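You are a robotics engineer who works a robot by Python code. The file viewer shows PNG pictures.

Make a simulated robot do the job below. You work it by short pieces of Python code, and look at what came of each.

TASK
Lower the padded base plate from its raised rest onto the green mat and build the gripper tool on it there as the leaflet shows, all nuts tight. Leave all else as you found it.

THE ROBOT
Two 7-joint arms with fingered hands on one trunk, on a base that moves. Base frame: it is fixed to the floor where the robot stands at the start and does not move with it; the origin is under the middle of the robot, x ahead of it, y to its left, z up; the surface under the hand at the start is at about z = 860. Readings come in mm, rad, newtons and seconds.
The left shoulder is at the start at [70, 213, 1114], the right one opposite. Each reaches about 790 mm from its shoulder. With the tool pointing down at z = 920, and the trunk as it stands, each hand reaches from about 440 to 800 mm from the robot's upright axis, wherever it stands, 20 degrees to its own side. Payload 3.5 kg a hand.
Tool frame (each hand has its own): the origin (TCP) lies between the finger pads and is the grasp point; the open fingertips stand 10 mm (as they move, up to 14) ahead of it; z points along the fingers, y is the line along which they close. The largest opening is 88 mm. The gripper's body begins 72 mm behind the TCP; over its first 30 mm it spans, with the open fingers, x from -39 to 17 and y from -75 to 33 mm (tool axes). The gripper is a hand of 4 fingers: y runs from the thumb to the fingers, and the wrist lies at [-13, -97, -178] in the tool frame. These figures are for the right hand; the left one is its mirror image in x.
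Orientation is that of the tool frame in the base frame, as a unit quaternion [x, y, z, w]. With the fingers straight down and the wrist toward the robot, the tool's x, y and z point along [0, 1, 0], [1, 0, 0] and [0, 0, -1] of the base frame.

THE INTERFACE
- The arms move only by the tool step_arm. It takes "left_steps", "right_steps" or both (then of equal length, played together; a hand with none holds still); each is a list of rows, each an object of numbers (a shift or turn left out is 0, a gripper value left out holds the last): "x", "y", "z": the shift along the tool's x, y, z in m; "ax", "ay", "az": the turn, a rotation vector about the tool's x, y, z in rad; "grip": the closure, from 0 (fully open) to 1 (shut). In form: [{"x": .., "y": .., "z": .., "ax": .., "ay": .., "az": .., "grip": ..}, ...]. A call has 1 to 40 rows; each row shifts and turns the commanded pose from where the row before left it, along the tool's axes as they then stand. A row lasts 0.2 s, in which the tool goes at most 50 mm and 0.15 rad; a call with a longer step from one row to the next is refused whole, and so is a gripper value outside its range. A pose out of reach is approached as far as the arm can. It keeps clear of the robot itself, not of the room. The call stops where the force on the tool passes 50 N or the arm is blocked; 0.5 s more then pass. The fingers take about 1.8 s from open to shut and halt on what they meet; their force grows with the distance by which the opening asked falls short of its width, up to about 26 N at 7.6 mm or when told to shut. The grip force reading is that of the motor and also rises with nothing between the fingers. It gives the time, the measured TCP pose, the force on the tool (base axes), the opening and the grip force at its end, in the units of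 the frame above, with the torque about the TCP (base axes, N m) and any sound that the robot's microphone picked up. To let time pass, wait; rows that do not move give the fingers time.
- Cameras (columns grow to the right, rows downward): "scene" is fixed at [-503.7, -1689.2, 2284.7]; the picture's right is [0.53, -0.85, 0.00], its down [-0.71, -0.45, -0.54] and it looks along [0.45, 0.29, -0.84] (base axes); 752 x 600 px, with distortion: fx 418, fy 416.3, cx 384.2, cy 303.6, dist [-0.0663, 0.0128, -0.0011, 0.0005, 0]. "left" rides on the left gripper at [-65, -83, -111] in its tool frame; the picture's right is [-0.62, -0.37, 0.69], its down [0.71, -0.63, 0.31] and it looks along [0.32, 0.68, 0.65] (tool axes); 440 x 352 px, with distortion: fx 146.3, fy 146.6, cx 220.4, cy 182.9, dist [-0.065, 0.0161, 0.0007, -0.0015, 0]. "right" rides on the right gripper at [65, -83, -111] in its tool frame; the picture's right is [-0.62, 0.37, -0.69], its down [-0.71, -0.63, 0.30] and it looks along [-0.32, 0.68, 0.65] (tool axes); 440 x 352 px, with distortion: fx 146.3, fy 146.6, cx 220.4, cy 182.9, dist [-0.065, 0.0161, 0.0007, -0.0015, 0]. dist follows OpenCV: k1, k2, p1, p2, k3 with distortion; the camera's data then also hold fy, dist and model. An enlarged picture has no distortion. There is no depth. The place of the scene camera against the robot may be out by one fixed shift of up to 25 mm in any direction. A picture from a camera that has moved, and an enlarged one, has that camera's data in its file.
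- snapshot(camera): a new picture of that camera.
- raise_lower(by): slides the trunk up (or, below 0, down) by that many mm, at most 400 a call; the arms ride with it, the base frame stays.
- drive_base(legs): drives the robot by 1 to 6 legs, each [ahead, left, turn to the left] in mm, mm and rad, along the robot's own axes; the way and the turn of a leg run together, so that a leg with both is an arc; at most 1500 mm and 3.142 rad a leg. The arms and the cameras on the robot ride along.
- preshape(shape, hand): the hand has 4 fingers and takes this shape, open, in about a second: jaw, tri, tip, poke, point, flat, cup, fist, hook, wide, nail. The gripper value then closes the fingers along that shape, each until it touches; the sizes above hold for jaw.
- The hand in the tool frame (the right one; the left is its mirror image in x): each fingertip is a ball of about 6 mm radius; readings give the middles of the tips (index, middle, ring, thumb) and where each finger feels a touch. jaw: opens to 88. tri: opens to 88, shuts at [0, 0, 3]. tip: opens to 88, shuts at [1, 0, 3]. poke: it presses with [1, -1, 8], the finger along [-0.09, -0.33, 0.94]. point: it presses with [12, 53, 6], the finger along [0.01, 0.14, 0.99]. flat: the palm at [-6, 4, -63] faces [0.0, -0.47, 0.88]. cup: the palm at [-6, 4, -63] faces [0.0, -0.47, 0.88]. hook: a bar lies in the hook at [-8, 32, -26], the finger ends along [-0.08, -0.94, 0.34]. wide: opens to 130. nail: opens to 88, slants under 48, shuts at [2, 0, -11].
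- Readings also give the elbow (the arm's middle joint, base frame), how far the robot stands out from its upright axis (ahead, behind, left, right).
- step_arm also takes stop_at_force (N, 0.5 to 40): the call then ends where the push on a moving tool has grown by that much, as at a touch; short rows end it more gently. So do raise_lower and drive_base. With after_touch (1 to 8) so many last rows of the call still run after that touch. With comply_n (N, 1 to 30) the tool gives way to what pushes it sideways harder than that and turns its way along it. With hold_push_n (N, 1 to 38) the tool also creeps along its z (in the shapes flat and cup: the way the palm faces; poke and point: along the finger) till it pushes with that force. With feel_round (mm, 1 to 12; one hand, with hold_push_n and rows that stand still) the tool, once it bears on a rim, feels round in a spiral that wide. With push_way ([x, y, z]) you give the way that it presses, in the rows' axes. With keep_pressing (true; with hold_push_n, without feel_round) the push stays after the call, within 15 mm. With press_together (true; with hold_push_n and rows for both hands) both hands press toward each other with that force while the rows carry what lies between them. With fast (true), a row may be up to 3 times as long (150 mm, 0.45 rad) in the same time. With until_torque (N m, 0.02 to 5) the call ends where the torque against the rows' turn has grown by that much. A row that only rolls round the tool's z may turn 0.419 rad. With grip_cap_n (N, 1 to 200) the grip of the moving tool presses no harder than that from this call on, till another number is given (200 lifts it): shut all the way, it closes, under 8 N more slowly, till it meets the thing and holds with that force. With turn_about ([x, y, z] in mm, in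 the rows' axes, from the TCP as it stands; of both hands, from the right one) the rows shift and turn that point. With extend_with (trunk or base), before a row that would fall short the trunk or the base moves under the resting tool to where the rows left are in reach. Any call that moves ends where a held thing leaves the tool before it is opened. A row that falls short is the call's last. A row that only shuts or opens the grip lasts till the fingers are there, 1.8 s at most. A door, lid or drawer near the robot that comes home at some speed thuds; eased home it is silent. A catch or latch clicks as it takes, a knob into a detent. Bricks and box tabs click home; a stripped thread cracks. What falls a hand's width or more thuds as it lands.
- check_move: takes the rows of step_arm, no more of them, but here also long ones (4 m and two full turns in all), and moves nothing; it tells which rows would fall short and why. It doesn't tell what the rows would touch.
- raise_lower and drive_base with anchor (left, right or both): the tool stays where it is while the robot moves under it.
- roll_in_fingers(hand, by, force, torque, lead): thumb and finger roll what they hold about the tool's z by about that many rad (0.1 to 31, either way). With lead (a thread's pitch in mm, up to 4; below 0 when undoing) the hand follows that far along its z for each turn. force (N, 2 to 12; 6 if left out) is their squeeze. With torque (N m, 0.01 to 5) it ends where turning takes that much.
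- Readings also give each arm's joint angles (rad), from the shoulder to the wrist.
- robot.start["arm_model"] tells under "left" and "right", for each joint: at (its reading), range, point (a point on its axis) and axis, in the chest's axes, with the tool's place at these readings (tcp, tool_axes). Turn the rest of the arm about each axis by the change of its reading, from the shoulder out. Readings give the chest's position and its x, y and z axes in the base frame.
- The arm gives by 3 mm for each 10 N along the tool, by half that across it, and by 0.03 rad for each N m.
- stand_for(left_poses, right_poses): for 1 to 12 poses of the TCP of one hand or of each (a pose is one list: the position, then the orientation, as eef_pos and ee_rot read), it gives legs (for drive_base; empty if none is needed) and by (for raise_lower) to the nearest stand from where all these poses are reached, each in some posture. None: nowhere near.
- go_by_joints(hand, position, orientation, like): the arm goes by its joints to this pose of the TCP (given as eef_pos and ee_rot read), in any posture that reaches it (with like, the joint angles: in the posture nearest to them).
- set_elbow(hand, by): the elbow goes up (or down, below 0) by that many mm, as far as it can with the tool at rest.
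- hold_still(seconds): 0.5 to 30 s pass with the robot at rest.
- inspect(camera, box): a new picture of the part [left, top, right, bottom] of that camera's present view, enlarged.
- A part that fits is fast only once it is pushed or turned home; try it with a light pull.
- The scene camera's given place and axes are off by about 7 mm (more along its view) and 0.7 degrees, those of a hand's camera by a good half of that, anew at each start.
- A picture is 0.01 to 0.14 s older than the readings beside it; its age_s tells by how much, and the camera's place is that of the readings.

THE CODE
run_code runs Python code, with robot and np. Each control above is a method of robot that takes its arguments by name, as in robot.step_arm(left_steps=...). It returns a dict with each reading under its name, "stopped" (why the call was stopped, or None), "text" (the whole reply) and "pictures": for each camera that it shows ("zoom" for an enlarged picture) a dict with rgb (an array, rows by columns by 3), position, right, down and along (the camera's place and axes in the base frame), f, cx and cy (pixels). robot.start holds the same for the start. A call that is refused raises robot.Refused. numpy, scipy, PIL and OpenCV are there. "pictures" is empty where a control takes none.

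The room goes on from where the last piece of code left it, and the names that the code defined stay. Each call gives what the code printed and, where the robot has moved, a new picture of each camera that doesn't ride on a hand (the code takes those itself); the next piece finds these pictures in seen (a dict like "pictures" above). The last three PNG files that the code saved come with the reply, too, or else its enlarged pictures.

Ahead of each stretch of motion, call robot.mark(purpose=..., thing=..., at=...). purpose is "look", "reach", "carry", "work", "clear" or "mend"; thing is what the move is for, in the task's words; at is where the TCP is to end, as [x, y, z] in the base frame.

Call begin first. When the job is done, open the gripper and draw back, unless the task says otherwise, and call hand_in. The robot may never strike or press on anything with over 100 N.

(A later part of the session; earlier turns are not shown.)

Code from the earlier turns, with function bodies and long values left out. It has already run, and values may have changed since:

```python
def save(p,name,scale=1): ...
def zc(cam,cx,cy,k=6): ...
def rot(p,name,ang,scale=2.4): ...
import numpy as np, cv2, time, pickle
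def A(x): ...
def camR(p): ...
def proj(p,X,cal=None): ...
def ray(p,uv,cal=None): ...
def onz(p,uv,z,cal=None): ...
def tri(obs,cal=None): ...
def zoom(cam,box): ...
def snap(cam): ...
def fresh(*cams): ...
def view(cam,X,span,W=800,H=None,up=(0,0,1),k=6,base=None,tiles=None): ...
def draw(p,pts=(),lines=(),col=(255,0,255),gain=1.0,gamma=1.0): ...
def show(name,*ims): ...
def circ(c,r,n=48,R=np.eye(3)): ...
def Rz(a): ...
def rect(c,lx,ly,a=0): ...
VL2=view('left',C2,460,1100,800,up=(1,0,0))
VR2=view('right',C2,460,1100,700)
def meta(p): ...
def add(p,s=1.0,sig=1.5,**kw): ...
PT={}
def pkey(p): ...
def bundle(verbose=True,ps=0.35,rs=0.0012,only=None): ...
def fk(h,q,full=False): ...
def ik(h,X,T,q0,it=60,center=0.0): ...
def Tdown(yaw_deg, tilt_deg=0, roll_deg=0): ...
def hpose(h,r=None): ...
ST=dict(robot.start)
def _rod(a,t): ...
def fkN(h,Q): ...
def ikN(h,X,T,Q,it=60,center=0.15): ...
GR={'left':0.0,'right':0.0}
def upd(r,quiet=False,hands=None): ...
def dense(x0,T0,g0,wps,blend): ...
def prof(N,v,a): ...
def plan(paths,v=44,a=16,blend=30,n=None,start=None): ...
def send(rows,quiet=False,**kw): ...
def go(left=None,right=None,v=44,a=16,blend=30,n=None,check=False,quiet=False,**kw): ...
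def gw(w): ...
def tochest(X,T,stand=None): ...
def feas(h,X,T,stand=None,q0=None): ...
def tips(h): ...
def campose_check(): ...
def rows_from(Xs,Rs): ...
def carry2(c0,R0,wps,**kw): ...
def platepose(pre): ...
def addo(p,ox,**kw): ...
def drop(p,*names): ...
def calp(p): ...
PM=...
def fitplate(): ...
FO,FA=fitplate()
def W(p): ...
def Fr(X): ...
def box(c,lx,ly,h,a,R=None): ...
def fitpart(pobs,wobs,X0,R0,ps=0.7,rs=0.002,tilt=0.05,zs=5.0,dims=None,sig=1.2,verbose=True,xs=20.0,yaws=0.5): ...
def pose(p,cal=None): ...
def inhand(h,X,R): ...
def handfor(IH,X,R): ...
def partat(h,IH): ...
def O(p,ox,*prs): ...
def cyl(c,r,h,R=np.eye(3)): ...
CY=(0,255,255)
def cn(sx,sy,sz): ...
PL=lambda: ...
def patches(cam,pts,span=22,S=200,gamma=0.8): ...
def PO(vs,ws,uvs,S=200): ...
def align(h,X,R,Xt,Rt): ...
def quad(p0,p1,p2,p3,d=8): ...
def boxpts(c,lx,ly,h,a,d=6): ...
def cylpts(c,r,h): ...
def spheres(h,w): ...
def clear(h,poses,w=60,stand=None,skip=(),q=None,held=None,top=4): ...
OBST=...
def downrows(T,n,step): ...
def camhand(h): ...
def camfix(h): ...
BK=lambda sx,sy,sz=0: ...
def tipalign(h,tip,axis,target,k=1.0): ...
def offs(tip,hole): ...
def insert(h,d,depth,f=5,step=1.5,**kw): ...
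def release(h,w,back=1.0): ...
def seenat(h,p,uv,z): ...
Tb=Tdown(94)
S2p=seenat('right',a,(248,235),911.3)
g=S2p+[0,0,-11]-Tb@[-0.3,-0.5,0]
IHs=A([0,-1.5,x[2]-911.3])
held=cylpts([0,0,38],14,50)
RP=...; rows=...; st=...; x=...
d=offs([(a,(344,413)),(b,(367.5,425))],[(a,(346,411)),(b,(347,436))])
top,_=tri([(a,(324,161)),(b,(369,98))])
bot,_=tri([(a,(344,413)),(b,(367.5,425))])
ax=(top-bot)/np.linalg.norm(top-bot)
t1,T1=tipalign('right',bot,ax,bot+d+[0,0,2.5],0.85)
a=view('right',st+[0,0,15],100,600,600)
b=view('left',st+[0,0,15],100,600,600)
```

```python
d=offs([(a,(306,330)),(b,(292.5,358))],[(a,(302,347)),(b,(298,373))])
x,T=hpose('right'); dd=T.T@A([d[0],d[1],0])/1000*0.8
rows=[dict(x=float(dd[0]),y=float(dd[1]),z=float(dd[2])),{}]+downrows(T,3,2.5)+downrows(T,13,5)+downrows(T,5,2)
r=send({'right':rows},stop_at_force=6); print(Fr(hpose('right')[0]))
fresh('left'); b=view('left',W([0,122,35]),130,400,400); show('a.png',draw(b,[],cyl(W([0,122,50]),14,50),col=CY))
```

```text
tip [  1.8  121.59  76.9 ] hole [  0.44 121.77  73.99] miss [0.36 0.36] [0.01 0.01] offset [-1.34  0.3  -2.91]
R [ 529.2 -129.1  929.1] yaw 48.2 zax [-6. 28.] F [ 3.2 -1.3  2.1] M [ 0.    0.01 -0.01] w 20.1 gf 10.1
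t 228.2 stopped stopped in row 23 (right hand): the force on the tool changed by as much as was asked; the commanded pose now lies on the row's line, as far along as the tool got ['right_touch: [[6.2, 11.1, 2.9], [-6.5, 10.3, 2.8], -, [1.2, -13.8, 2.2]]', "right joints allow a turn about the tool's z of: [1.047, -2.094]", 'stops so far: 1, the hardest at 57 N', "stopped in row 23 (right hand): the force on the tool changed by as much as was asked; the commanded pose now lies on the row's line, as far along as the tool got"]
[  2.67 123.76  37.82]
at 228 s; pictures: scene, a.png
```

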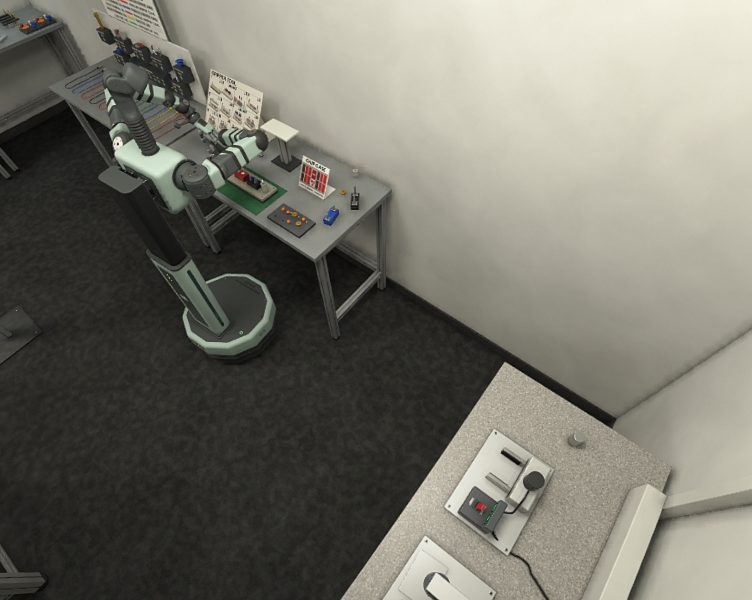

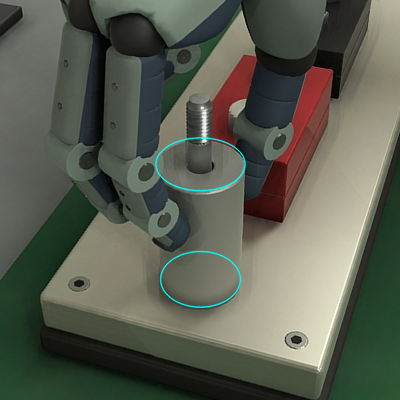

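```python
cs=A([onz(VL2,uv,893.4) for uv in [(156,229),(764,219),(761,340),(135,338)]]); print(cs,np.linalg.norm(cs[0]-cs[1]),np.linalg.norm(cs[1]-cs[2]),cs.mean(0),(PT['t_hL']+PT['t_hR'])/2)
print('hook1',tri([(VL2,(378,461)),(VR2,(404,287))]),'tip',tri([(VL2,(379,415)),(VR2,(408,248))]))
robot.mark(purpose='clear',thing='spacer',at=[float(v) for v in hpose('right')[0]+[0,0,70]])
release('right',46)
OBST['sL']=np.concatenate([cylpts(W(PM['sL']),4,25),cylpts(W([0,122,50]),14,50)])
x,T=hpose('right'); xl,Tl=hpose('left')
TC=(PT['t_hL']+PT['t_hR'])/2; d=PT['t_hL']-PT['t_hR']; tyaw=np.degrees(np.arctan2(-d[0],d[1])); print(TC,tyaw)
Tt=Tdown(tyaw); gt=TC+[0,0,-4]-Tt@[4.5,0,0]
robot.mark(purpose='reach',thing='top plate',at=[float(v) for v in gt])
RP=[(x+[0,0,55],Tdown(48)),(x+[-5,-40,85],),([505,-400,1020],Tdown(75)),([500,-480,1005],Tdown(80))]
LP=[([600,50,995],Tdown(-40)),(gt+[-8,0,75],Tt,0.3)]
P=go(left=LP,right=RP,v=42,a=12,blend=22,check=True); clear('right',P['right'],46); clear('left',P['left'],88)
```

```text
[[715.36 219.77 893.4 ]
 [690.86 -55.07 893.4 ]
 [637.76 -51.1  893.4 ]
 [662.08 224.48 893.4 ]] 275.92724336074576 53.242258801385255 [676.52  84.52 893.4 ] [676.82  84.87 893.54]
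hook1 (array([601.39, 113.06, 879.33]), [0.5653018328076111, 0.565301832807737]) tip (array([606.08, 104.36, 909.18]), [6.181626320131696, 6.181626320131684])
released right 45.9 None [-0.6, 0.4, 0.0]
[676.82  84.87 893.54] -5.1440536089300934
14 rows every row is in reach
left fingertips at the last pose, as now bent (base frame): [[706.0, 72.0, 961.0], [708.0, 86.0, 962.0], [709.0, 100.0, 965.0], [629.0, 84.0, 963.0]]
right fingertips at the last pose, as now bent (base frame): [[496.0, -450.0, 1001.0], [510.0, -453.0, 1001.0], [518.0, -490.0, 1051.0], [493.0, -510.0, 1001.0]]
right rows 14 joint margin 0.32 [('sL', (7, 'thumb', 1)), ('red', (9, 'thumb', 0)), ('sR', (45, 'thumb', 9)), ('fits', (73, 'thumb', 7))]
left rows 14 joint margin 0.55 [('topplate', (24, 'finger', 13)), ('hook1', (38, 'thumb', 14)), ('leaflet', (63, 'finger', 14)), ('pad1', (75, 'thumb', 11))]
at 230 s; pictures: scene
```

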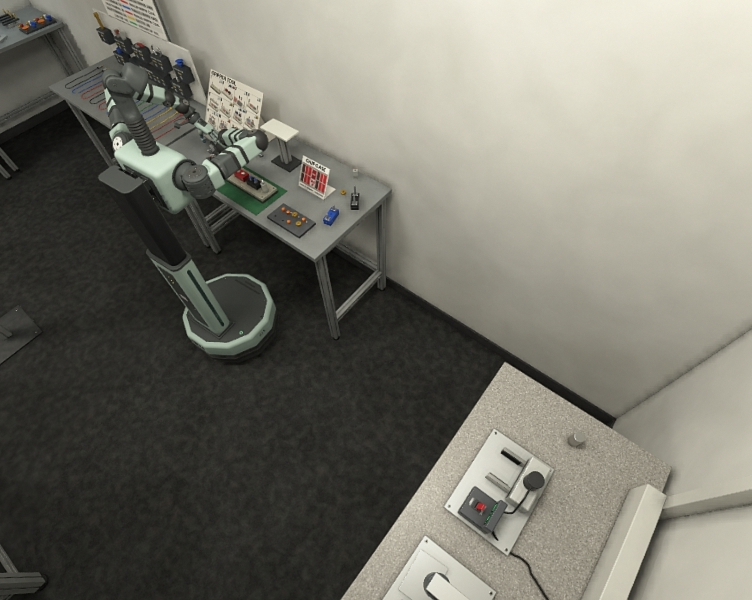

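```python
go(left=LP,right=RP,v=42,a=12,blend=22)
upd(robot.preshape(shape='jaw',hand='left'),True); GR['left']=0.0; print(ST['left_fingertips'])
fresh('left','right')
a=view('left',TC+[-10,0,0],330,1000,800,up=(1,0,0)); b=view('right',W([0,-10,40]),170,600,800)
show('a.png',draw(a,[PT['t_hL'],PT['t_hR'],PT['pad1']],col=CY),draw(b,PL(),col=CY,gamma=0.8))
```

```text
L [669.5  79.6 965.7] yaw -5.4 zax [0. 0.] F [ 0.9 -0.7  0.2] M [ 0.   -0.03  0.  ] w 90.3 gf 0.0
R [ 500.6 -481.7 1004. ] yaw 80.0 zax [2. 4.] F [-0.2  0.3  0.6] M [ 0.03 -0.04  0.  ] w 45.9 gf 0.1
t 234.0 stopped None ["left joints allow a turn about the tool's z of: [1.92, -1.92]", "right joints allow a turn about the tool's z of: [5.236, -1.92]", 'stops so far: 1, the hardest at 57 N']
[[-4.6, 49.4, 2.7], [8.9, 50.1, 2.8], [22.8, 49.4, -0.5], [-0.1, -50.7, 0.6]]
at 247 s; pictures: scene, a.png
```

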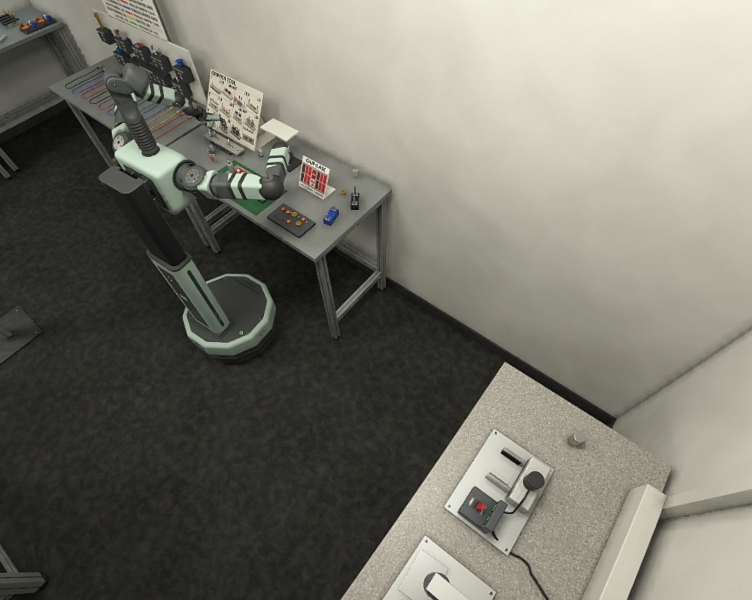

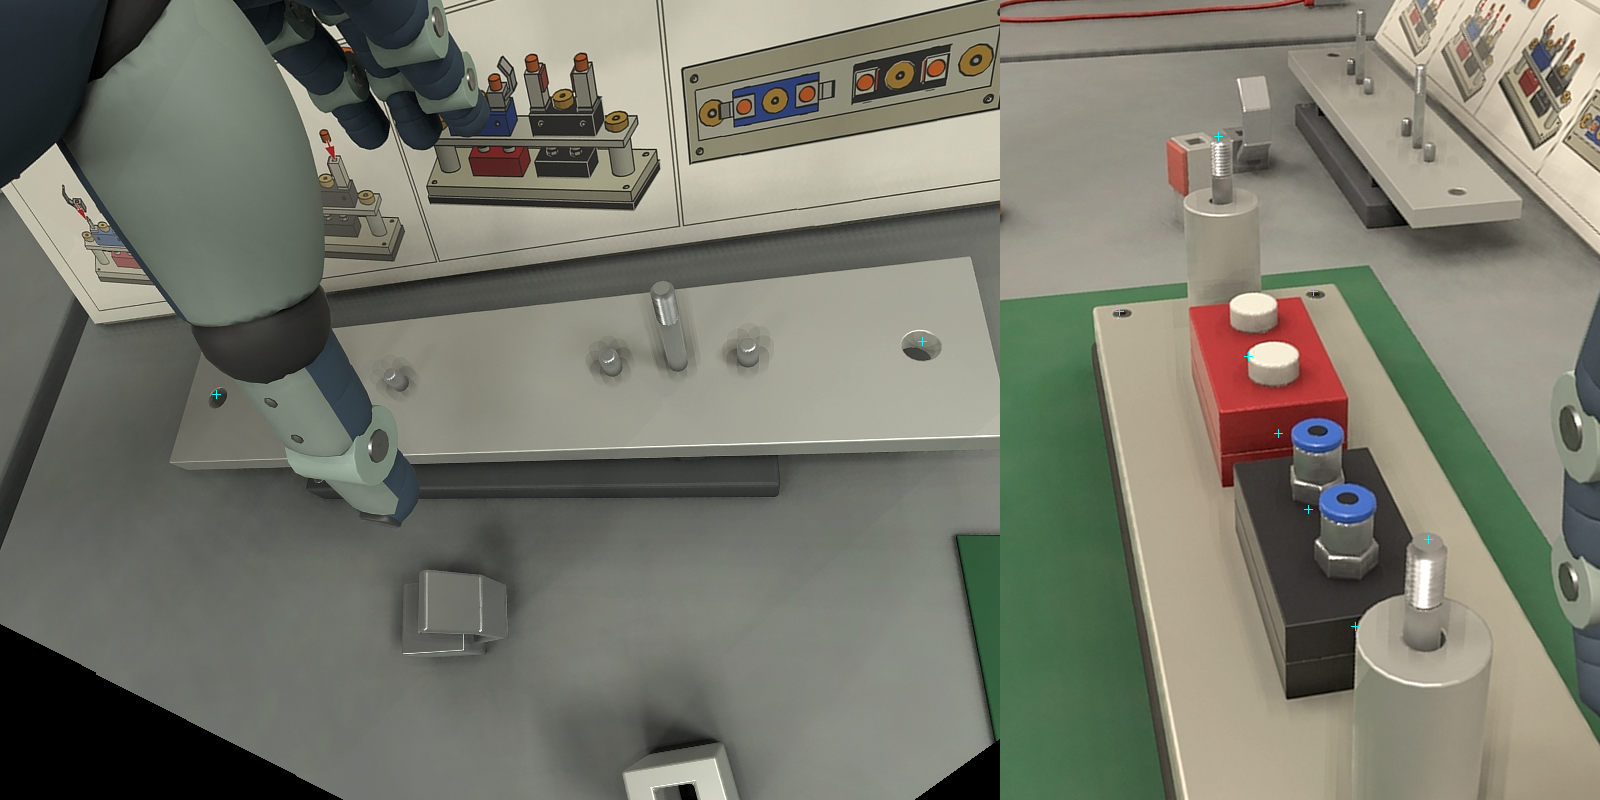

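```python
zt=PT['t_hL'][2]; Rt=Rz(np.radians(tyaw))
hR=onz(a,(921,345),zt); hL=onz(a,(217,397),zt); print(hR,hL,np.linalg.norm(hR-hL))
for n,ob in dict(sR=[(a,(664,289)),(b,(421,66))],pA=[(a,(608,355)),(b,(406,121))],pB=[(a,(748,344)),(b,(429,146))],hR=[(a,(921,345)),(b,(458,191))]).items():
    X,e=tri(ob); print(n,(X-TC)@Rt,A(e).round(1))
X,e=tri([(VL2,(272,241)),(b,(360,12))]); print('sL',(X-TC)@Rt)
print('hook1 corners',[onz(a,uv,880).round(1) for uv in [(402,584),(402,653)]],[onz(a,uv,915).round(1) for uv in [(420,570),(420,631),(480,633),(480,575)]])
cf=camfix('left'); print(cf)
gt=(hR+hL)/2+cf*[0.5,0.5,0.5]+[0,0,-3.5]-Tt@[4.5,0,0]; print(gt)
OBST['hook1']=boxpts([601,108,916],22,36,55,0)
_,P=plan({'left':[(gt+[0,0,35],Tt,gw(72)),(gt,Tt,gw(68))]},v=10); clear('left',P['left'],70,skip=('topplate',))
```

```text
[664.75 -36.05 893.53] [686.46 205.26 893.53] 242.29205490660632
sR [  0.2  -58.39  40.72] [0.6 0.6]
pA [  0.63 -37.6    5.82] [0.2 0.2]
pB [  0.45 -77.95   5.83] [0.1 0.1]
hR [   0.51 -122.18   -1.72] [0.8 0.8]
sL [ 0.54 58.57 40.15]
hook1 corners [array([611.6, 124.2, 880. ]), array([590.3, 122.7, 880. ])] [array([609.4, 100.3, 915. ]), array([593.8,  99.4, 915. ]), array([592.8,  82.6, 915. ]), array([607.1,  82.8, 915. ])]
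[ 0.77 -0.51  1.19]
[675.58  79.87 890.62]
left rows 8 joint margin 0.76 [('hook1', (10, 'thumb', 8)), ('leaflet', (29, 'finger', 8)), ('pad1', (61, 'thumb', 8)), ('sL', (138, 'camera', 8))]
at 247 s; pictures: none, as the robot has not moved
```

```python
go(left=[(gt+[0,0,35],Tt,gw(72)),(gt,Tt,gw(68))],v=14,a=6,blend=10)
print([((t-TC)@Rt).round(1).tolist() for t in tips('left')])
if not ST['stopped']:
    r=send({'left':[{'grip':1.0}]},grip_cap_n=16); print(ST['left_fingertips'])
    robot.mark(purpose='carry',thing='top plate',at=[float(v) for v in W([0,-4,55])])
    x,T=hpose('left'); rows,_=plan({'left':[(x+[0,0,15],)]},v=6,a=3); rows['left']+=[{},{}]
    r=send(rows); print(ST['left_fingertips'])
    fresh('left','right'); x,T=hpose('left')
    a=view('left',x,140,700,600); b=view('right',x,130,700,600)
    show('a.png',draw(a,tips('left'),col=CY),draw(b,tips('left'),col=CY))
```

```text
L [674.1  79.6 890.2] yaw -4.8 zax [-3.  0.] F [-0.4  0.  -1. ] M [ 0.04 -0.02  0.03] w 65.8 gf 0.0
t 251.2 stopped None ["left joints allow a turn about the tool's z of: [1.571, -1.745]", 'stops so far: 1, the hardest at 57 N']
[[36.7, -10.7, -6.6], [36.9, 3.1, -6.1], [38.8, 17.3, -4.0], [-42.3, -5.2, -6.1]]
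L [673.8  79.6 890.5] yaw -4.8 zax [-3.  0.] F [ 0.7 -0.7  0.2] M [-0.01  0.04 -0.02] w 47.8 gf 15.8
t 252.6 stopped None ['left_mean force: [0.28, 0.09, 0.02]', 'left_touch: [[-4.7, 28.1, 3.6], [8.7, 27.5, 3.1], [22.4, 28.5, -0.6], [-0.5, -26.2, 2.7]]', 'right_mean force: [-0.11, 0.11, 0.09]', "left joints allow a turn about the tool's z of: [1.571, -1.745]", 'stops so far: 1, the hardest at 57 N']
[[-4.4, 30.5, 3.4], [9.6, 32.5, 3.5], [23.7, 32.5, 0.4], [-0.4, -30.2, 3.2]]
L [674.2  81.2 903.5] yaw -4.8 zax [-1. -1.] F [ 0.9  0.5 -4.2] M [-0.01 -0.01 -0.01] w 47.3 gf 16.1
t 254.1 stopped None ['left_mean force: [-0.12, 0.33, -4.62]', 'left_touch: [[-5.3, 27.1, 2.7], [9.0, 27.3, 2.6], [23.4, 28.3, 0.0], [-0.1, -26.1, 2.9]]', 'right_mean force: [-0.08, 0.11, 0.28]', "left joints allow a turn about the tool's z of: [1.745, -1.745]", 'stops so far: 1, the hardest at 57 N']
[[-4.4, 30.5, 3.4], [9.6, 32.5, 3.5], [23.7, 32.5, 0.4], [-0.4, -30.2, 3.2]]
at 254 s; pictures: scene, a.png
```

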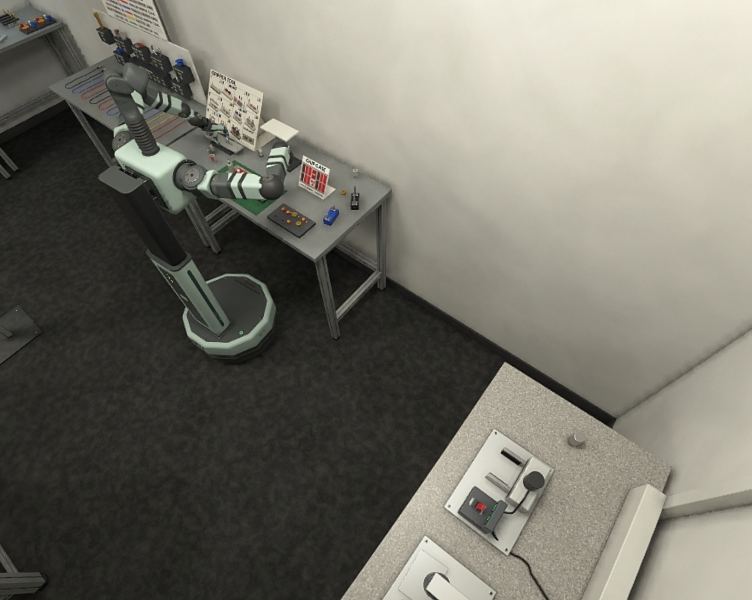

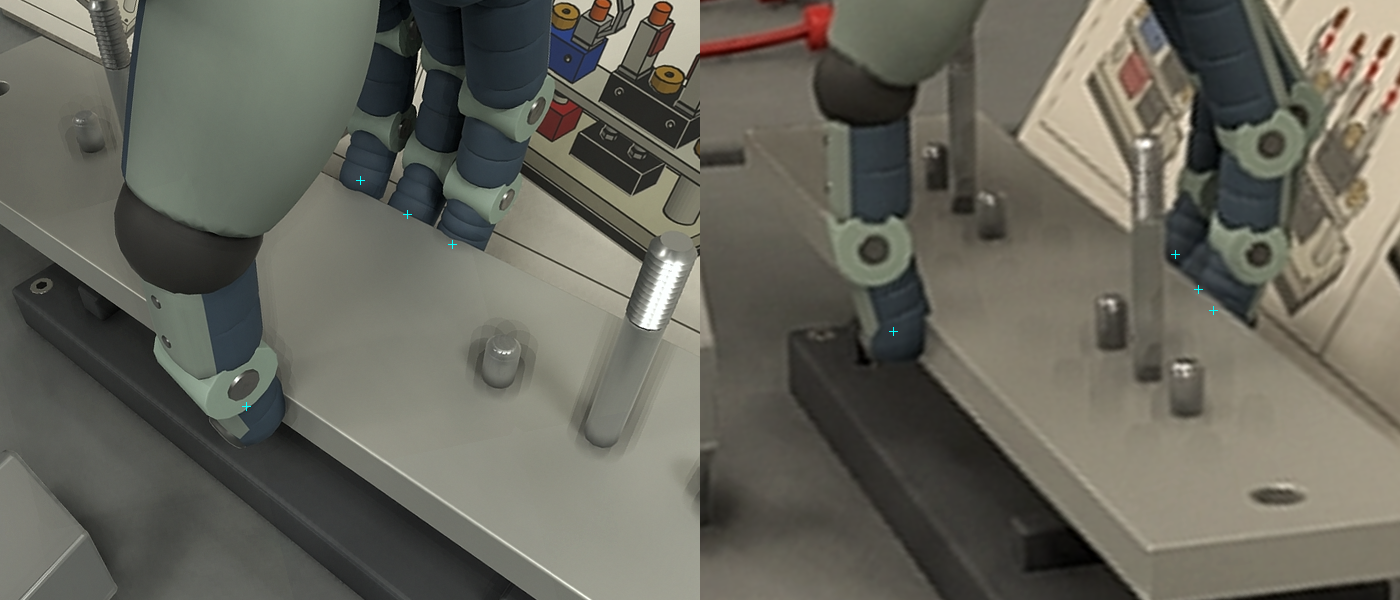

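```python
IHt=(A([4.5,0.7,-3.2]),Tt.T@Rt)
tg,Tg=handfor(IHt,W([0,0,73.5+6+8]),Rz(FA)); held=boxpts([0,0,0],54,276,8,0,10)@IHt[1].T+IHt[0]
LP=[(x+[-5,0,55],),([620,20,995],),([545,-120,998],Tg),(tg+[0,0,18],),(tg,)]
rows,P=plan({'left':LP},v=26,a=6,blend=30); txt=robot.check_move(left_steps=rows['left'])['text']; print(txt[:60]); OBST.pop('topplate'); clear('left',P['left'],54,held=held)
if txt.startswith('every row'):
    send(rows); print(ST['left_fingertips'])
    fresh('left','right')
    sl,sr=W(PM['sL']),W(PM['sR'])
    V=[view(c,p+[0,0,0],90,400,400) for c in('left','right') for p in(sl,sr)]
    show('a.png',*[draw(v,[sl,sr],col=CY) for v in V])
```

```text
every row is in reach
left fingertips at the last pose, as n
left rows 22 joint margin 0.24 [('sL', (13, 'held', 22)), ('sR', (13, 'held', 22)), ('hook1', (16, 'thumb', 0)), ('fits', (40, 'held', 22))]
L [ 514.  -256.2  975.8] yaw -5.3 zax [-1.  1.] F [ 0.6  0.2 -3.8] M [-0.04 -0.01  0.05] w 46.3 gf 15.9
t 259.5 stopped None ['left_touch: [[-5.4, 27.6, 3.5], [9.1, 28.8, 2.1], [23.3, 27.6, 0.5], [0.5, -26.2, 3.1]]', "left joints allow a turn about the tool's z of: [3.142, -0.175]", 'stops so far: 1, the hardest at 57 N']
[[-4.4, 30.5, 3.4], [9.6, 32.5, 3.5], [23.7, 32.5, 0.4], [-0.4, -30.2, 3.2]]
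at 260 s; pictures: scene, a.png
```

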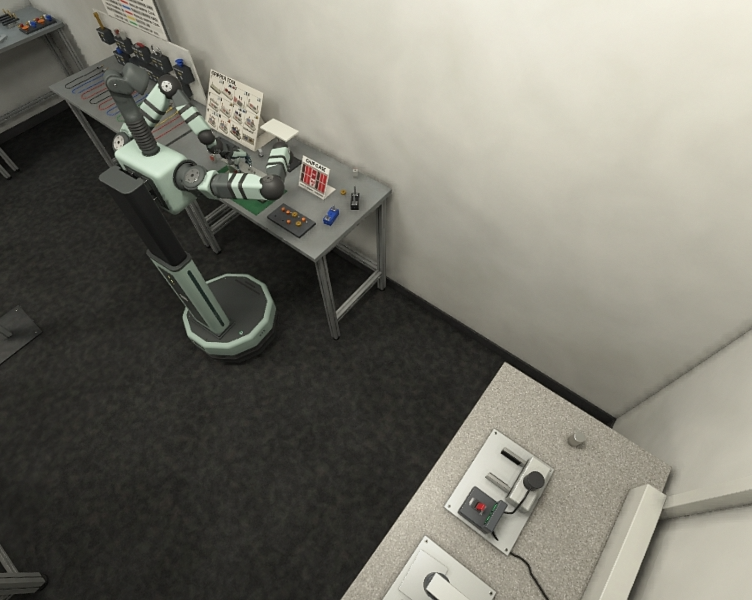

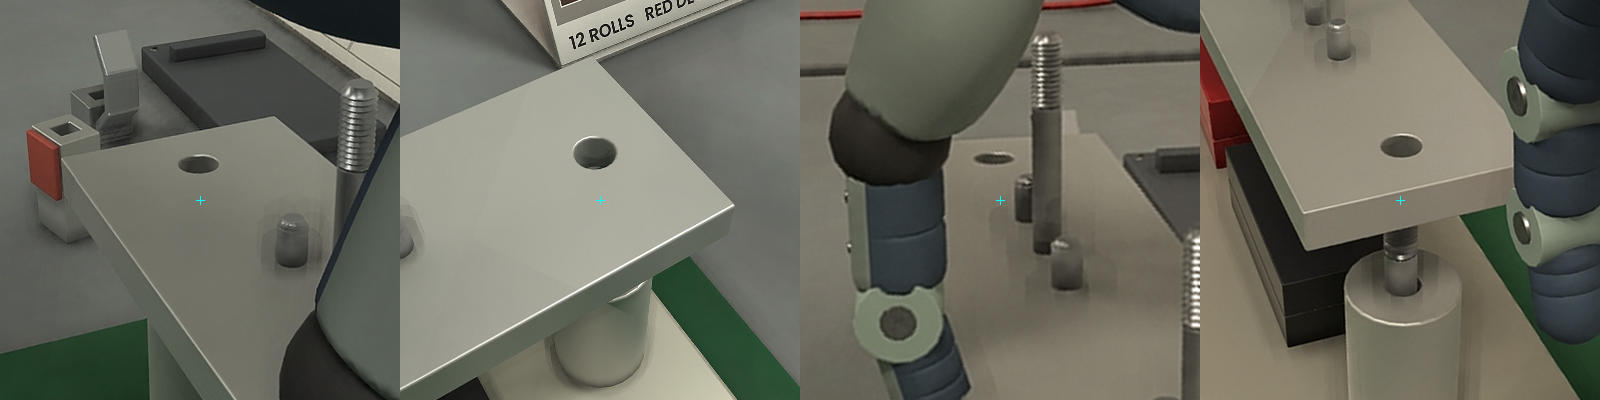

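```python
LW={'left':[W(PM['NL']),W(PM['NR']),PT['matFL'],PT['restNL'],PT['restNR'],PT['pad1'],PT['red1']*0+PT['cap1']],'right':[W(PM['NL']),W(PM['NR']),W(PM['FR']),PT['matFL'],PT['restNL'],PT['trayS2'],PT['pad1']]}
vl,il=patches('left',LW['left'],26); vr,ir=patches('right',LW['right'],26)
show('a.png',np.concatenate([il,ir],0))
```

```text
at 260 s; pictures: a.png
```

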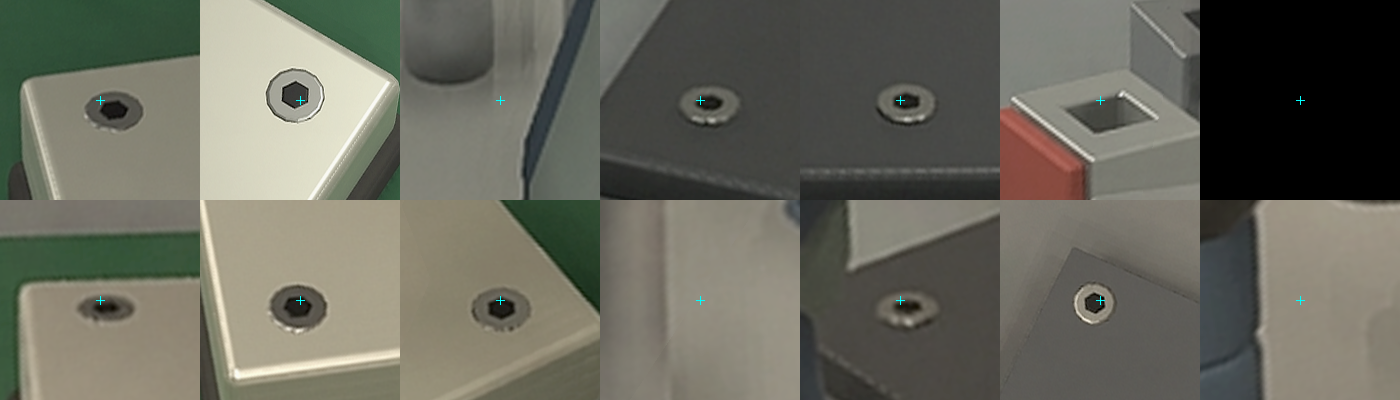

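```python
wo=PO(vl,LW['left'],[(114,110),(295,95),None,(709,103),(907,102),(1108,112),None])+PO(vr,LW['right'],[(106,107),(298,108),(501,109),None,(907,107),(1093,102),None])
wo+=O(V[3],1200,(W([0,-122,50]),(1403,288)))
po=O(V[0],0,((0,122,0),(198,164)),((0,58.5,40.5),(357,87)))+O(V[1],400,((0,-122,0),(595,152)),((26.7,-138,0),(597,59)),((-26.7,-138,0),(734,205)))+O(V[2],800,((0,122,0),(994,157)),((0,58.5,40.5),(1046,37)))+O(V[3],1200,((0,-122,0),(1401,145)),((-26.7,-138,0),(1305,213)))
X,R=partat('left',IHt)
X,R=fitpart(po,wo,X,R,sig=1.5,ps=1.0,rs=0.003)
print('holes (bottom)',Fr(X+R@[0,122,-8]),Fr(X+R@[0,-122,-8]))
```

```text
part [ 514.87 -251.22  978.4 ] yaw -4.6 tilt(mrad) [-1. 15.] sd [0.21 0.24 0.3 ] [2. 6. 1.] dims []
 px [4.9 5.9 0.8 5.6 2.  3.9 4.9 0.2 1.5 3.5 0.5 0.6 1.2 3.1 1.7 0.5 0.6 1.3 1.4 5.2]
 camshift [('left', [-1.0, 0.6, 1.3]), ('right', [1.0, 0.5, 0.8])]
holes (bottom) [ -1.77 122.71  77.28] [   0.55 -121.25   80.95]
at 260 s; pictures: none, as the robot has not moved
```

```python
wo2=PO(vl,LW['left'],[(114,110),(295,95),None,None,None,None,None])+PO(vr,LW['right'],[(106,107),(298,108),(501,109),None,None,None,None])+O(V[3],1200,(W([0,-122,50]),(1403,288)))
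X2,R2=fitpart(po,wo2,X,R,sig=1.5,ps=1.2,rs=0.003)
print('holes (bottom)',Fr(X2+R2@[0,122,-8]),Fr(X2+R2@[0,-122,-8]))
```

```text
part [ 514.62 -251.14  978.49] yaw -4.6 tilt(mrad) [-1. 16.] sd [0.25 0.3  0.33] [2. 7. 1.] dims []
 px [5.1 5.3 0.9 5.6 2.2 3.6 5.2 0.2 1.3 0.2 0.5 0.8 1.2 1.4 4.5]
 camshift [('left', [-1.1, 0.4, 1.3]), ('right', [0.5, 0.6, 0.9])]
holes (bottom) [ -2.1  122.76  77.32] [   0.36 -121.2    81.08]
at 260 s; pictures: none, as the robot has not moved
```

```python
t1,T1=align('left',(X+X2)/2,R,W([0,0,73.5+3+8]),Rz(FA))
go(left=[(t1,T1)],v=3,a=3)
fresh('left','right')
V=[view(c,p+[0,0,8],60,400,400) for c in('left','right') for p in(sl,sr)]
LW={'left':[W(PM['NL']),W(PM['NR']),PT['restNR']],'right':[W(PM['NL']),W(PM['NR']),W(PM['FR'])]}
vl,il=patches('left',LW['left'],26); vr,ir=patches('right',LW['right'],26)
show('a.png',np.concatenate([np.concatenate([draw(v,[sl+[0,0,11],sr+[0,0,11]],col=CY) for v in V],1),np.pad(np.concatenate([il,ir],1),((0,0),(0,400),(0,0)))],0))
```

```text
L [ 513.5 -257.4  974.6] yaw -5.8 zax [-1. 16.] F [ 0.1  0.5 -4.5] M [-0.01  0.01 -0.02] w 46.3 gf 16.1
t 260.4 stopped None ['left_touch: [[-4.8, 27.5, 2.3], [9.1, 28.5, 3.4], [23.0, 28.4, -0.4], [-0.6, -25.8, 2.3]]', "left joints allow a turn about the tool's z of: [3.142, -0.175]", 'stops so far: 1, the hardest at 57 N']
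at 260 s; pictures: scene, a.png
```

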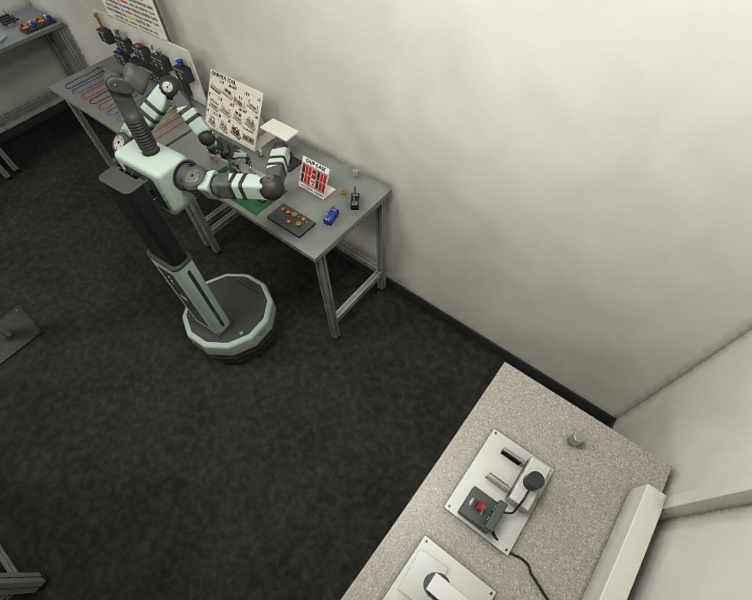

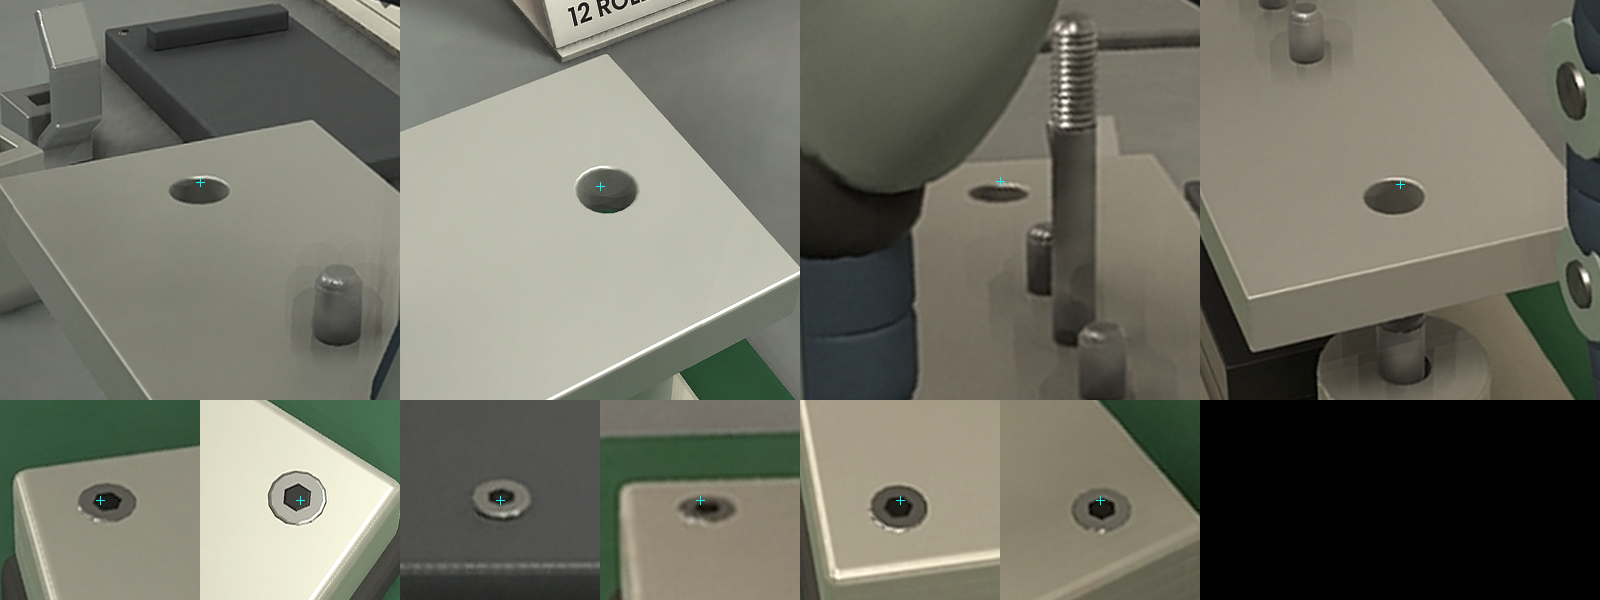

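```python
wo=PO(vl,LW['left'],[(107,102),(297,97),(501,97)])+PO(vr,LW['right'],[(106,107),(299,108),(501,109)])+O(V[3],1200,(W([0,-122,50]),(1402,371)))
po=O(V[0],0,((0,122,0),(199,190)))+O(V[1],400,((0,-122,0),(607,190)),((26.7,-138,0),(608,54)),((-26.7,-138,0),(799,268)))+O(V[2],800,((0,122,0),(998,192)),((0,58.5,40.5),(1074,22)))+O(V[3],1200,((0,-122,0),(1394,196)),((-26.7,-138,0),(1250,298)))
X,R=fitpart(po,wo,W([0,0,84]),Rz(FA),sig=1.5,ps=1.0,rs=0.003)
print('holes (bottom)',Fr(X+R@[0,122,-8]),Fr(X+R@[0,-122,-8]))
t1,T1=align('left',X,R,W([0,0,Fr(X)[2]]),Rz(FA))
x0=hpose('left')[0]
rows,_=plan({'left':[(t1,T1)]},v=3,a=3); rows['left']+=[{}]+downrows(T1,6,1.5)+downrows(T1,5,3)+downrows(T1,4,1.5)
r=send(rows,stop_at_force=7); print('sank',x0-hpose('left')[0],Fr(hpose('left')[0]))
fresh('right'); b=view('right',W([0,-30,58]),150,600,700); show('a.png',draw(b,[],box(W([0,0,58]),53.4,276,8,FA),col=CY))
```

```text
part [ 514.2  -252.54  975.52] yaw -5.1 tilt(mrad) [0. 1.] sd [0.2  0.23 0.21] [1. 5. 1.] dims []
 px [ 0.8  1.5  1.4  5.1  2.1 12.   0.8  0.4  0.7  1.4  0.7  0.7  0.4  1.6  4.3]
 camshift [('left', [-0.6, 0.3, 0.5]), ('right', [0.9, 0.7, 0.8])]
holes (bottom) [ -1.22 121.47  76.16] [  -1.14 -122.53   76.3 ]
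L [ 515.8 -256.7  958.3] yaw -6.2 zax [-3. 16.] F [-0.4  0.6 -4.4] M [-0.01  0.03  0.06] w 46.1 gf 16.0
t 263.4 stopped stopped in row 12 (left hand): the force on the tool changed by as much as was asked; the commanded pose now lies on the row's line, as far along as the tool got ['left_touch: [[-4.4, 28.1, 3.1], [8.8, 27.8, 3.7], [23.0, 27.7, -0.4], [0.1, -25.6, 2.8]]', "left joints allow a turn about the tool's z of: [3.142, -0.175]", 'stops so far: 1, the hardest at 57 N', "stopped in row 12 (left hand): the force on the tool changed by as much as was asked; the commanded pose now lies on the row's line, as far along as the tool got"]
sank [-2.3 -0.7 16.3] [ 0.79 -4.53 67.02]
at 263 s; pictures: scene, a.png
```

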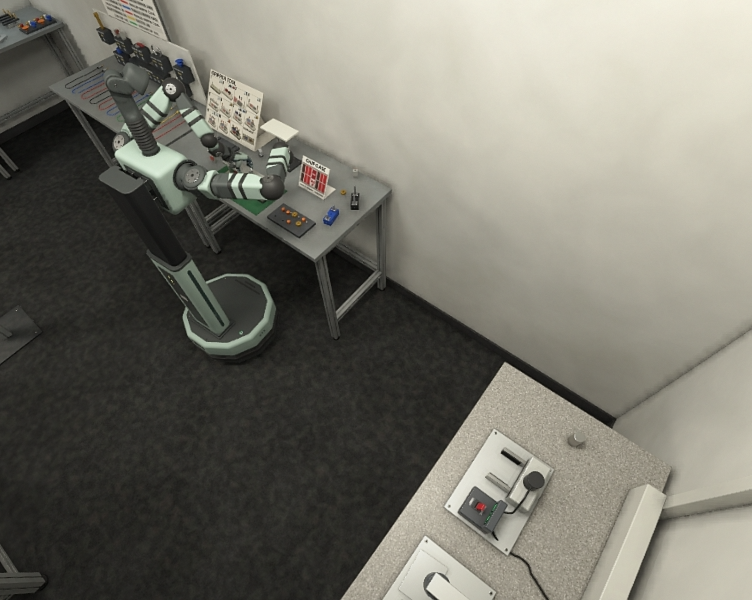

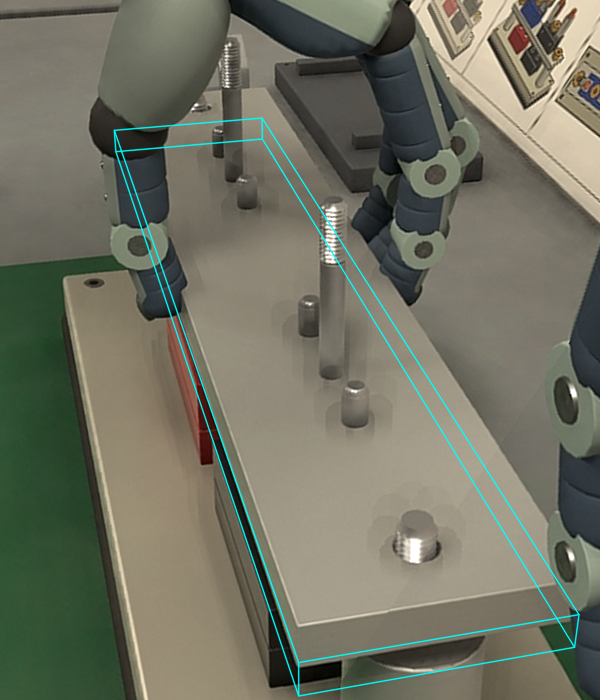

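```python
x0,T=hpose('left')
r=send({'left':downrows(T,9,1.5)},stop_at_force=10); print('sank',x0-hpose('left')[0],Fr(hpose('left')[0]))
fresh('right'); b=view('right',W([0,-30,58]),150,600,700); show('a.png',draw(b,[],box(W([0,0,58]),53.4,276,8,FA),col=CY))
```

```text
L [ 514.4 -256.9  949.9] yaw -6.0 zax [ 1. 17.] F [ 1.  -0.4 -0.4] M [-0.03 -0.01  0.  ] w 45.5 gf 15.6
t 266.1 stopped stopped in row 9 (left hand): the force on the tool changed by as much as was asked; the commanded pose now lies on the row's line, as far along as the tool got ['left_touch: [[-5.5, 28.2, 3.0], [8.7, 28.1, 2.8], [22.5, 28.6, 0.4], [0.3, -26.2, 2.1]]', "left joints allow a turn about the tool's z of: [3.142, -0.349]", 'stops so far: 1, the hardest at 57 N', "stopped in row 9 (left hand): the force on the tool changed by as much as was asked; the commanded pose now lies on the row's line, as far along as the tool got"]
sank [1.4 0.2 8.4] [-0.59 -4.85 58.62]
at 266 s; pictures: scene, a.png
```

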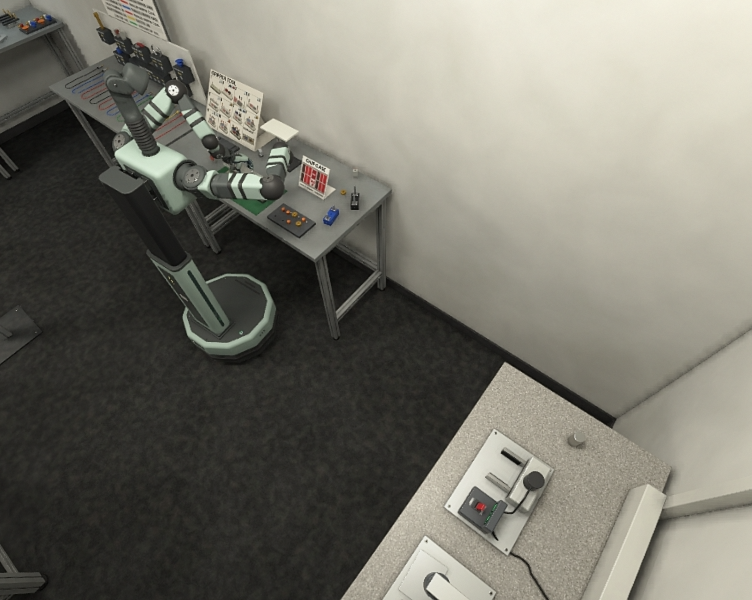

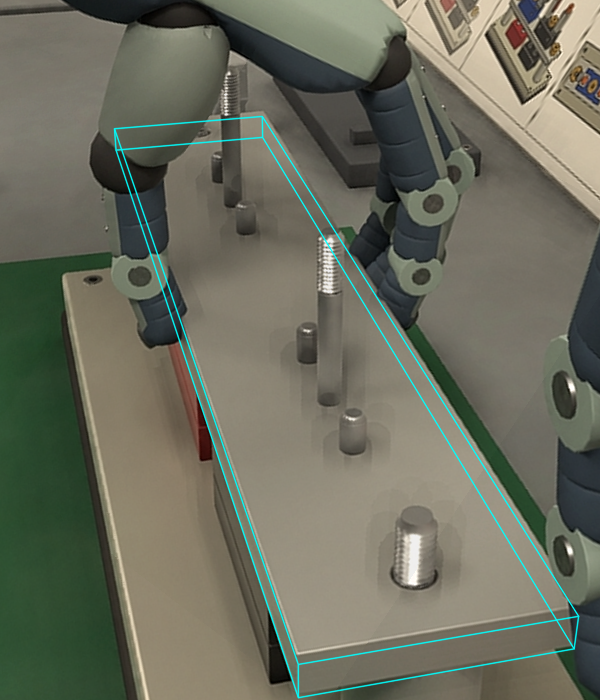

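```python
robot.mark(purpose='clear',thing='top plate',at=[float(v) for v in hpose('left')[0]+[0,0,70]])
release('left',72,0.3)
OBST['top']=boxpts(W([0,0,60]),54,276,10,FA); OBST['tL']=cylpts(W([0,58.5,100.5]),4,40); OBST['tR']=cylpts(W([0,-58.5,100.5]),4,40)
x,T=hpose('left'); n1=PT['nut1']; Tn=Tdown(-45)
robot.mark(purpose='reach',thing='nut',at=[float(v) for v in n1+[0,0,-2]])
LP=[(x+[0,0,60],),(x+[-10,50,85],),([470,0,1000],Tn),(n1+[0,0,60],Tn),(n1+[0,0,24],Tn,gw(60))]
rows,P=plan({'left':LP},v=44,a=12,blend=25); txt=robot.check_move(left_steps=rows['left'])['text']; print(txt[:60]); clear('left',P['left'],72)
if txt.startswith('every row'):
    send(rows)
    upd(robot.preshape(shape='tip',hand='left'),True); GR['left']=0.0; print(ST['left_fingertips'],ST['left_joint angles'])
    fresh('left','right')
    a=view('left',n1+[0,0,-5],80,560,560); b=view('right',W([0,-60,58]),150,700,560)
    show('a.png',draw(a,[n1],cyl(n1,13,10),col=CY,gamma=0.8),draw(b,[],box(W([0,0,60]),53.4,276,10,FA),col=CY))
```

```text
released left 72.7 None [-0.2, 0.6, -0.4]
every row is in reach
left fingertips at the last pose, as n
left rows 15 joint margin 0.00 [('top', (7, 'finger', 0)), ('red', (23, 'finger', 0)), ('black', (31, 'finger', 0)), ('fits', (33, 'finger', 0))]
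L [446.6  76.6 899.9] yaw -44.6 zax [-3.  1.] F [-0.5 -0.1 -0.1] M [-0.02 -0.02  0.  ] w 61.7 gf 0.0
t 271.8 stopped None ["left joints allow a turn about the tool's z of: [2.443, -0.873]", 'stops so far: 1, the hardest at 57 N']
[[0.3, 48.4, 2.2], [8.1, -3.2, -38.0], [20.9, -5.7, -43.8], [-0.5, -49.7, 0.8]] [2.389, 1.792, 0.476, 2.21, 0.82, 0.073, -1.979]
at 273 s; pictures: scene, a.png
```

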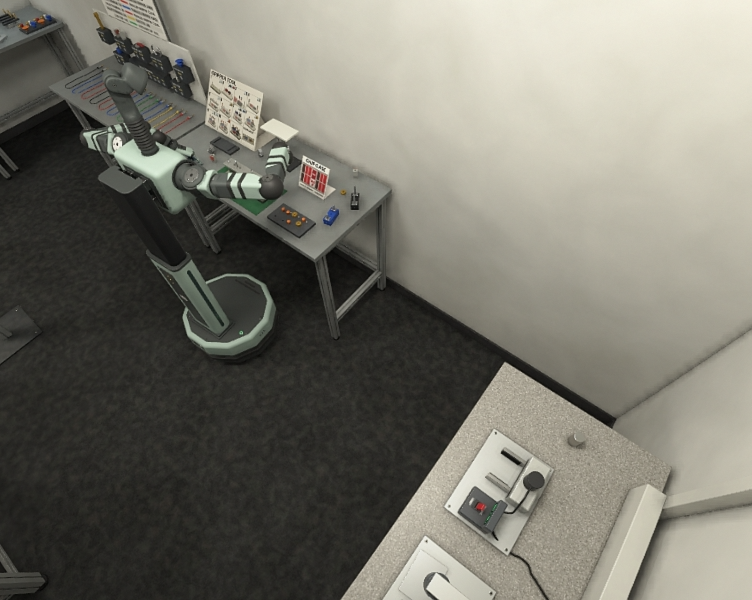

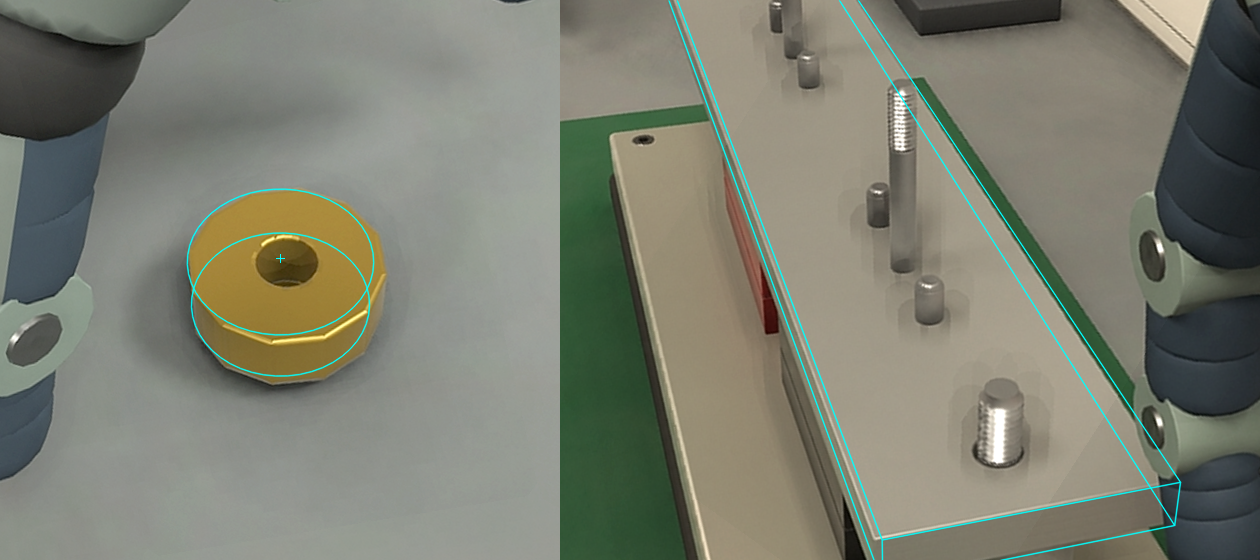

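```python
N1=seenat('left',a,(287,261),875.3)
g=N1+[0,0,-2.2]-Tn@[-0.3,-0.7,0]
rows,_=plan({'left':[(g+[0,0,10],Tn,gw(44)),(g,Tn,gw(38))]},v=6,a=4,blend=4); rows['left']+=[{'grip':1.0}]
r=send(rows,grip_cap_n=7); print(ST['left_fingertips'])
x,T=hpose('left'); IHn=A([-0.3,-1.0,x[2]-N1[2]]); print(IHn)
if not ST['stopped'] and 18<ST['left_grip_width']<28:
    st=W(PM['sL']); tg=st+[0,0,4+13.5]-Tn@IHn
    robot.mark(purpose='carry',thing='nut',at=[float(v) for v in tg])
    LP=[(x+[0,0,45],),([490,-30,995],),(tg+[-3,12,22],),(tg,)]
    rows,P=plan({'left':LP},v=34,a=8,blend=20); clear('left',P['left'],28,held=cylpts([0,0,11],14,13))
    send(rows); print(ST['left_fingertips'])
    fresh('left','right')
    a=view('left',st+[0,0,4],70,600,600); b=view('right',st+[0,0,6],70,600,600)
    show('a.png',draw(a,[st],[A([st,st-[0,0,13.5]])],col=CY,gamma=0.8),draw(b,[st],[A([st,st-[0,0,13.5]])],col=CY,gamma=0.8))
```

```text
seen [446.79  76.99 875.99] camfix [0.47 0.24 1.39]
L [448.5  76.4 872.6] yaw -45.1 zax [-3.  1.] F [-0.6  0.8 -0.1] M [ 0.01 -0.02 -0.02] w 23.4 gf 6.8
t 275.8 stopped None ['left_touch: [[-0.5, 12.1, 2.7], -, -, [-1.3, -13.5, 2.8]]', "left joints allow a turn about the tool's z of: [2.443, -1.047]", 'stops so far: 1, the hardest at 57 N']
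[[-1.3, 14.7, 3.7], [6.6, -2.5, -40.2], [21.1, -6.3, -47.8], [0.1, -18.6, 2.0]]
[-0.3  -1.   -3.39]
left rows 13 joint margin 0.14 [('sL', (3, 'held', 13)), ('top', (17, 'held', 13)), ('tL', (34, 'finger', 13)), ('pad1', (47, 'finger', 0))]
L [ 525.3 -130.9  980. ] yaw -45.1 zax [-3.  1.] F [-0.4  0.  -0.6] M [0.02 0.02 0.01] w 22.5 gf 7.1
t 279.5 stopped None ['left_touch: [[-1.6, 11.5, 2.7], -, -, [-1.4, -14.4, 2.7]]', "left joints allow a turn about the tool's z of: [2.618, -4.363]", 'stops so far: 1, the hardest at 57 N']
[[-1.3, 14.7, 3.7], [7.0, -1.5, -49.2], [20.6, -3.8, -55.3], [-0.1, -17.7, 2.5]]
at 279 s; pictures: scene, a.png
```

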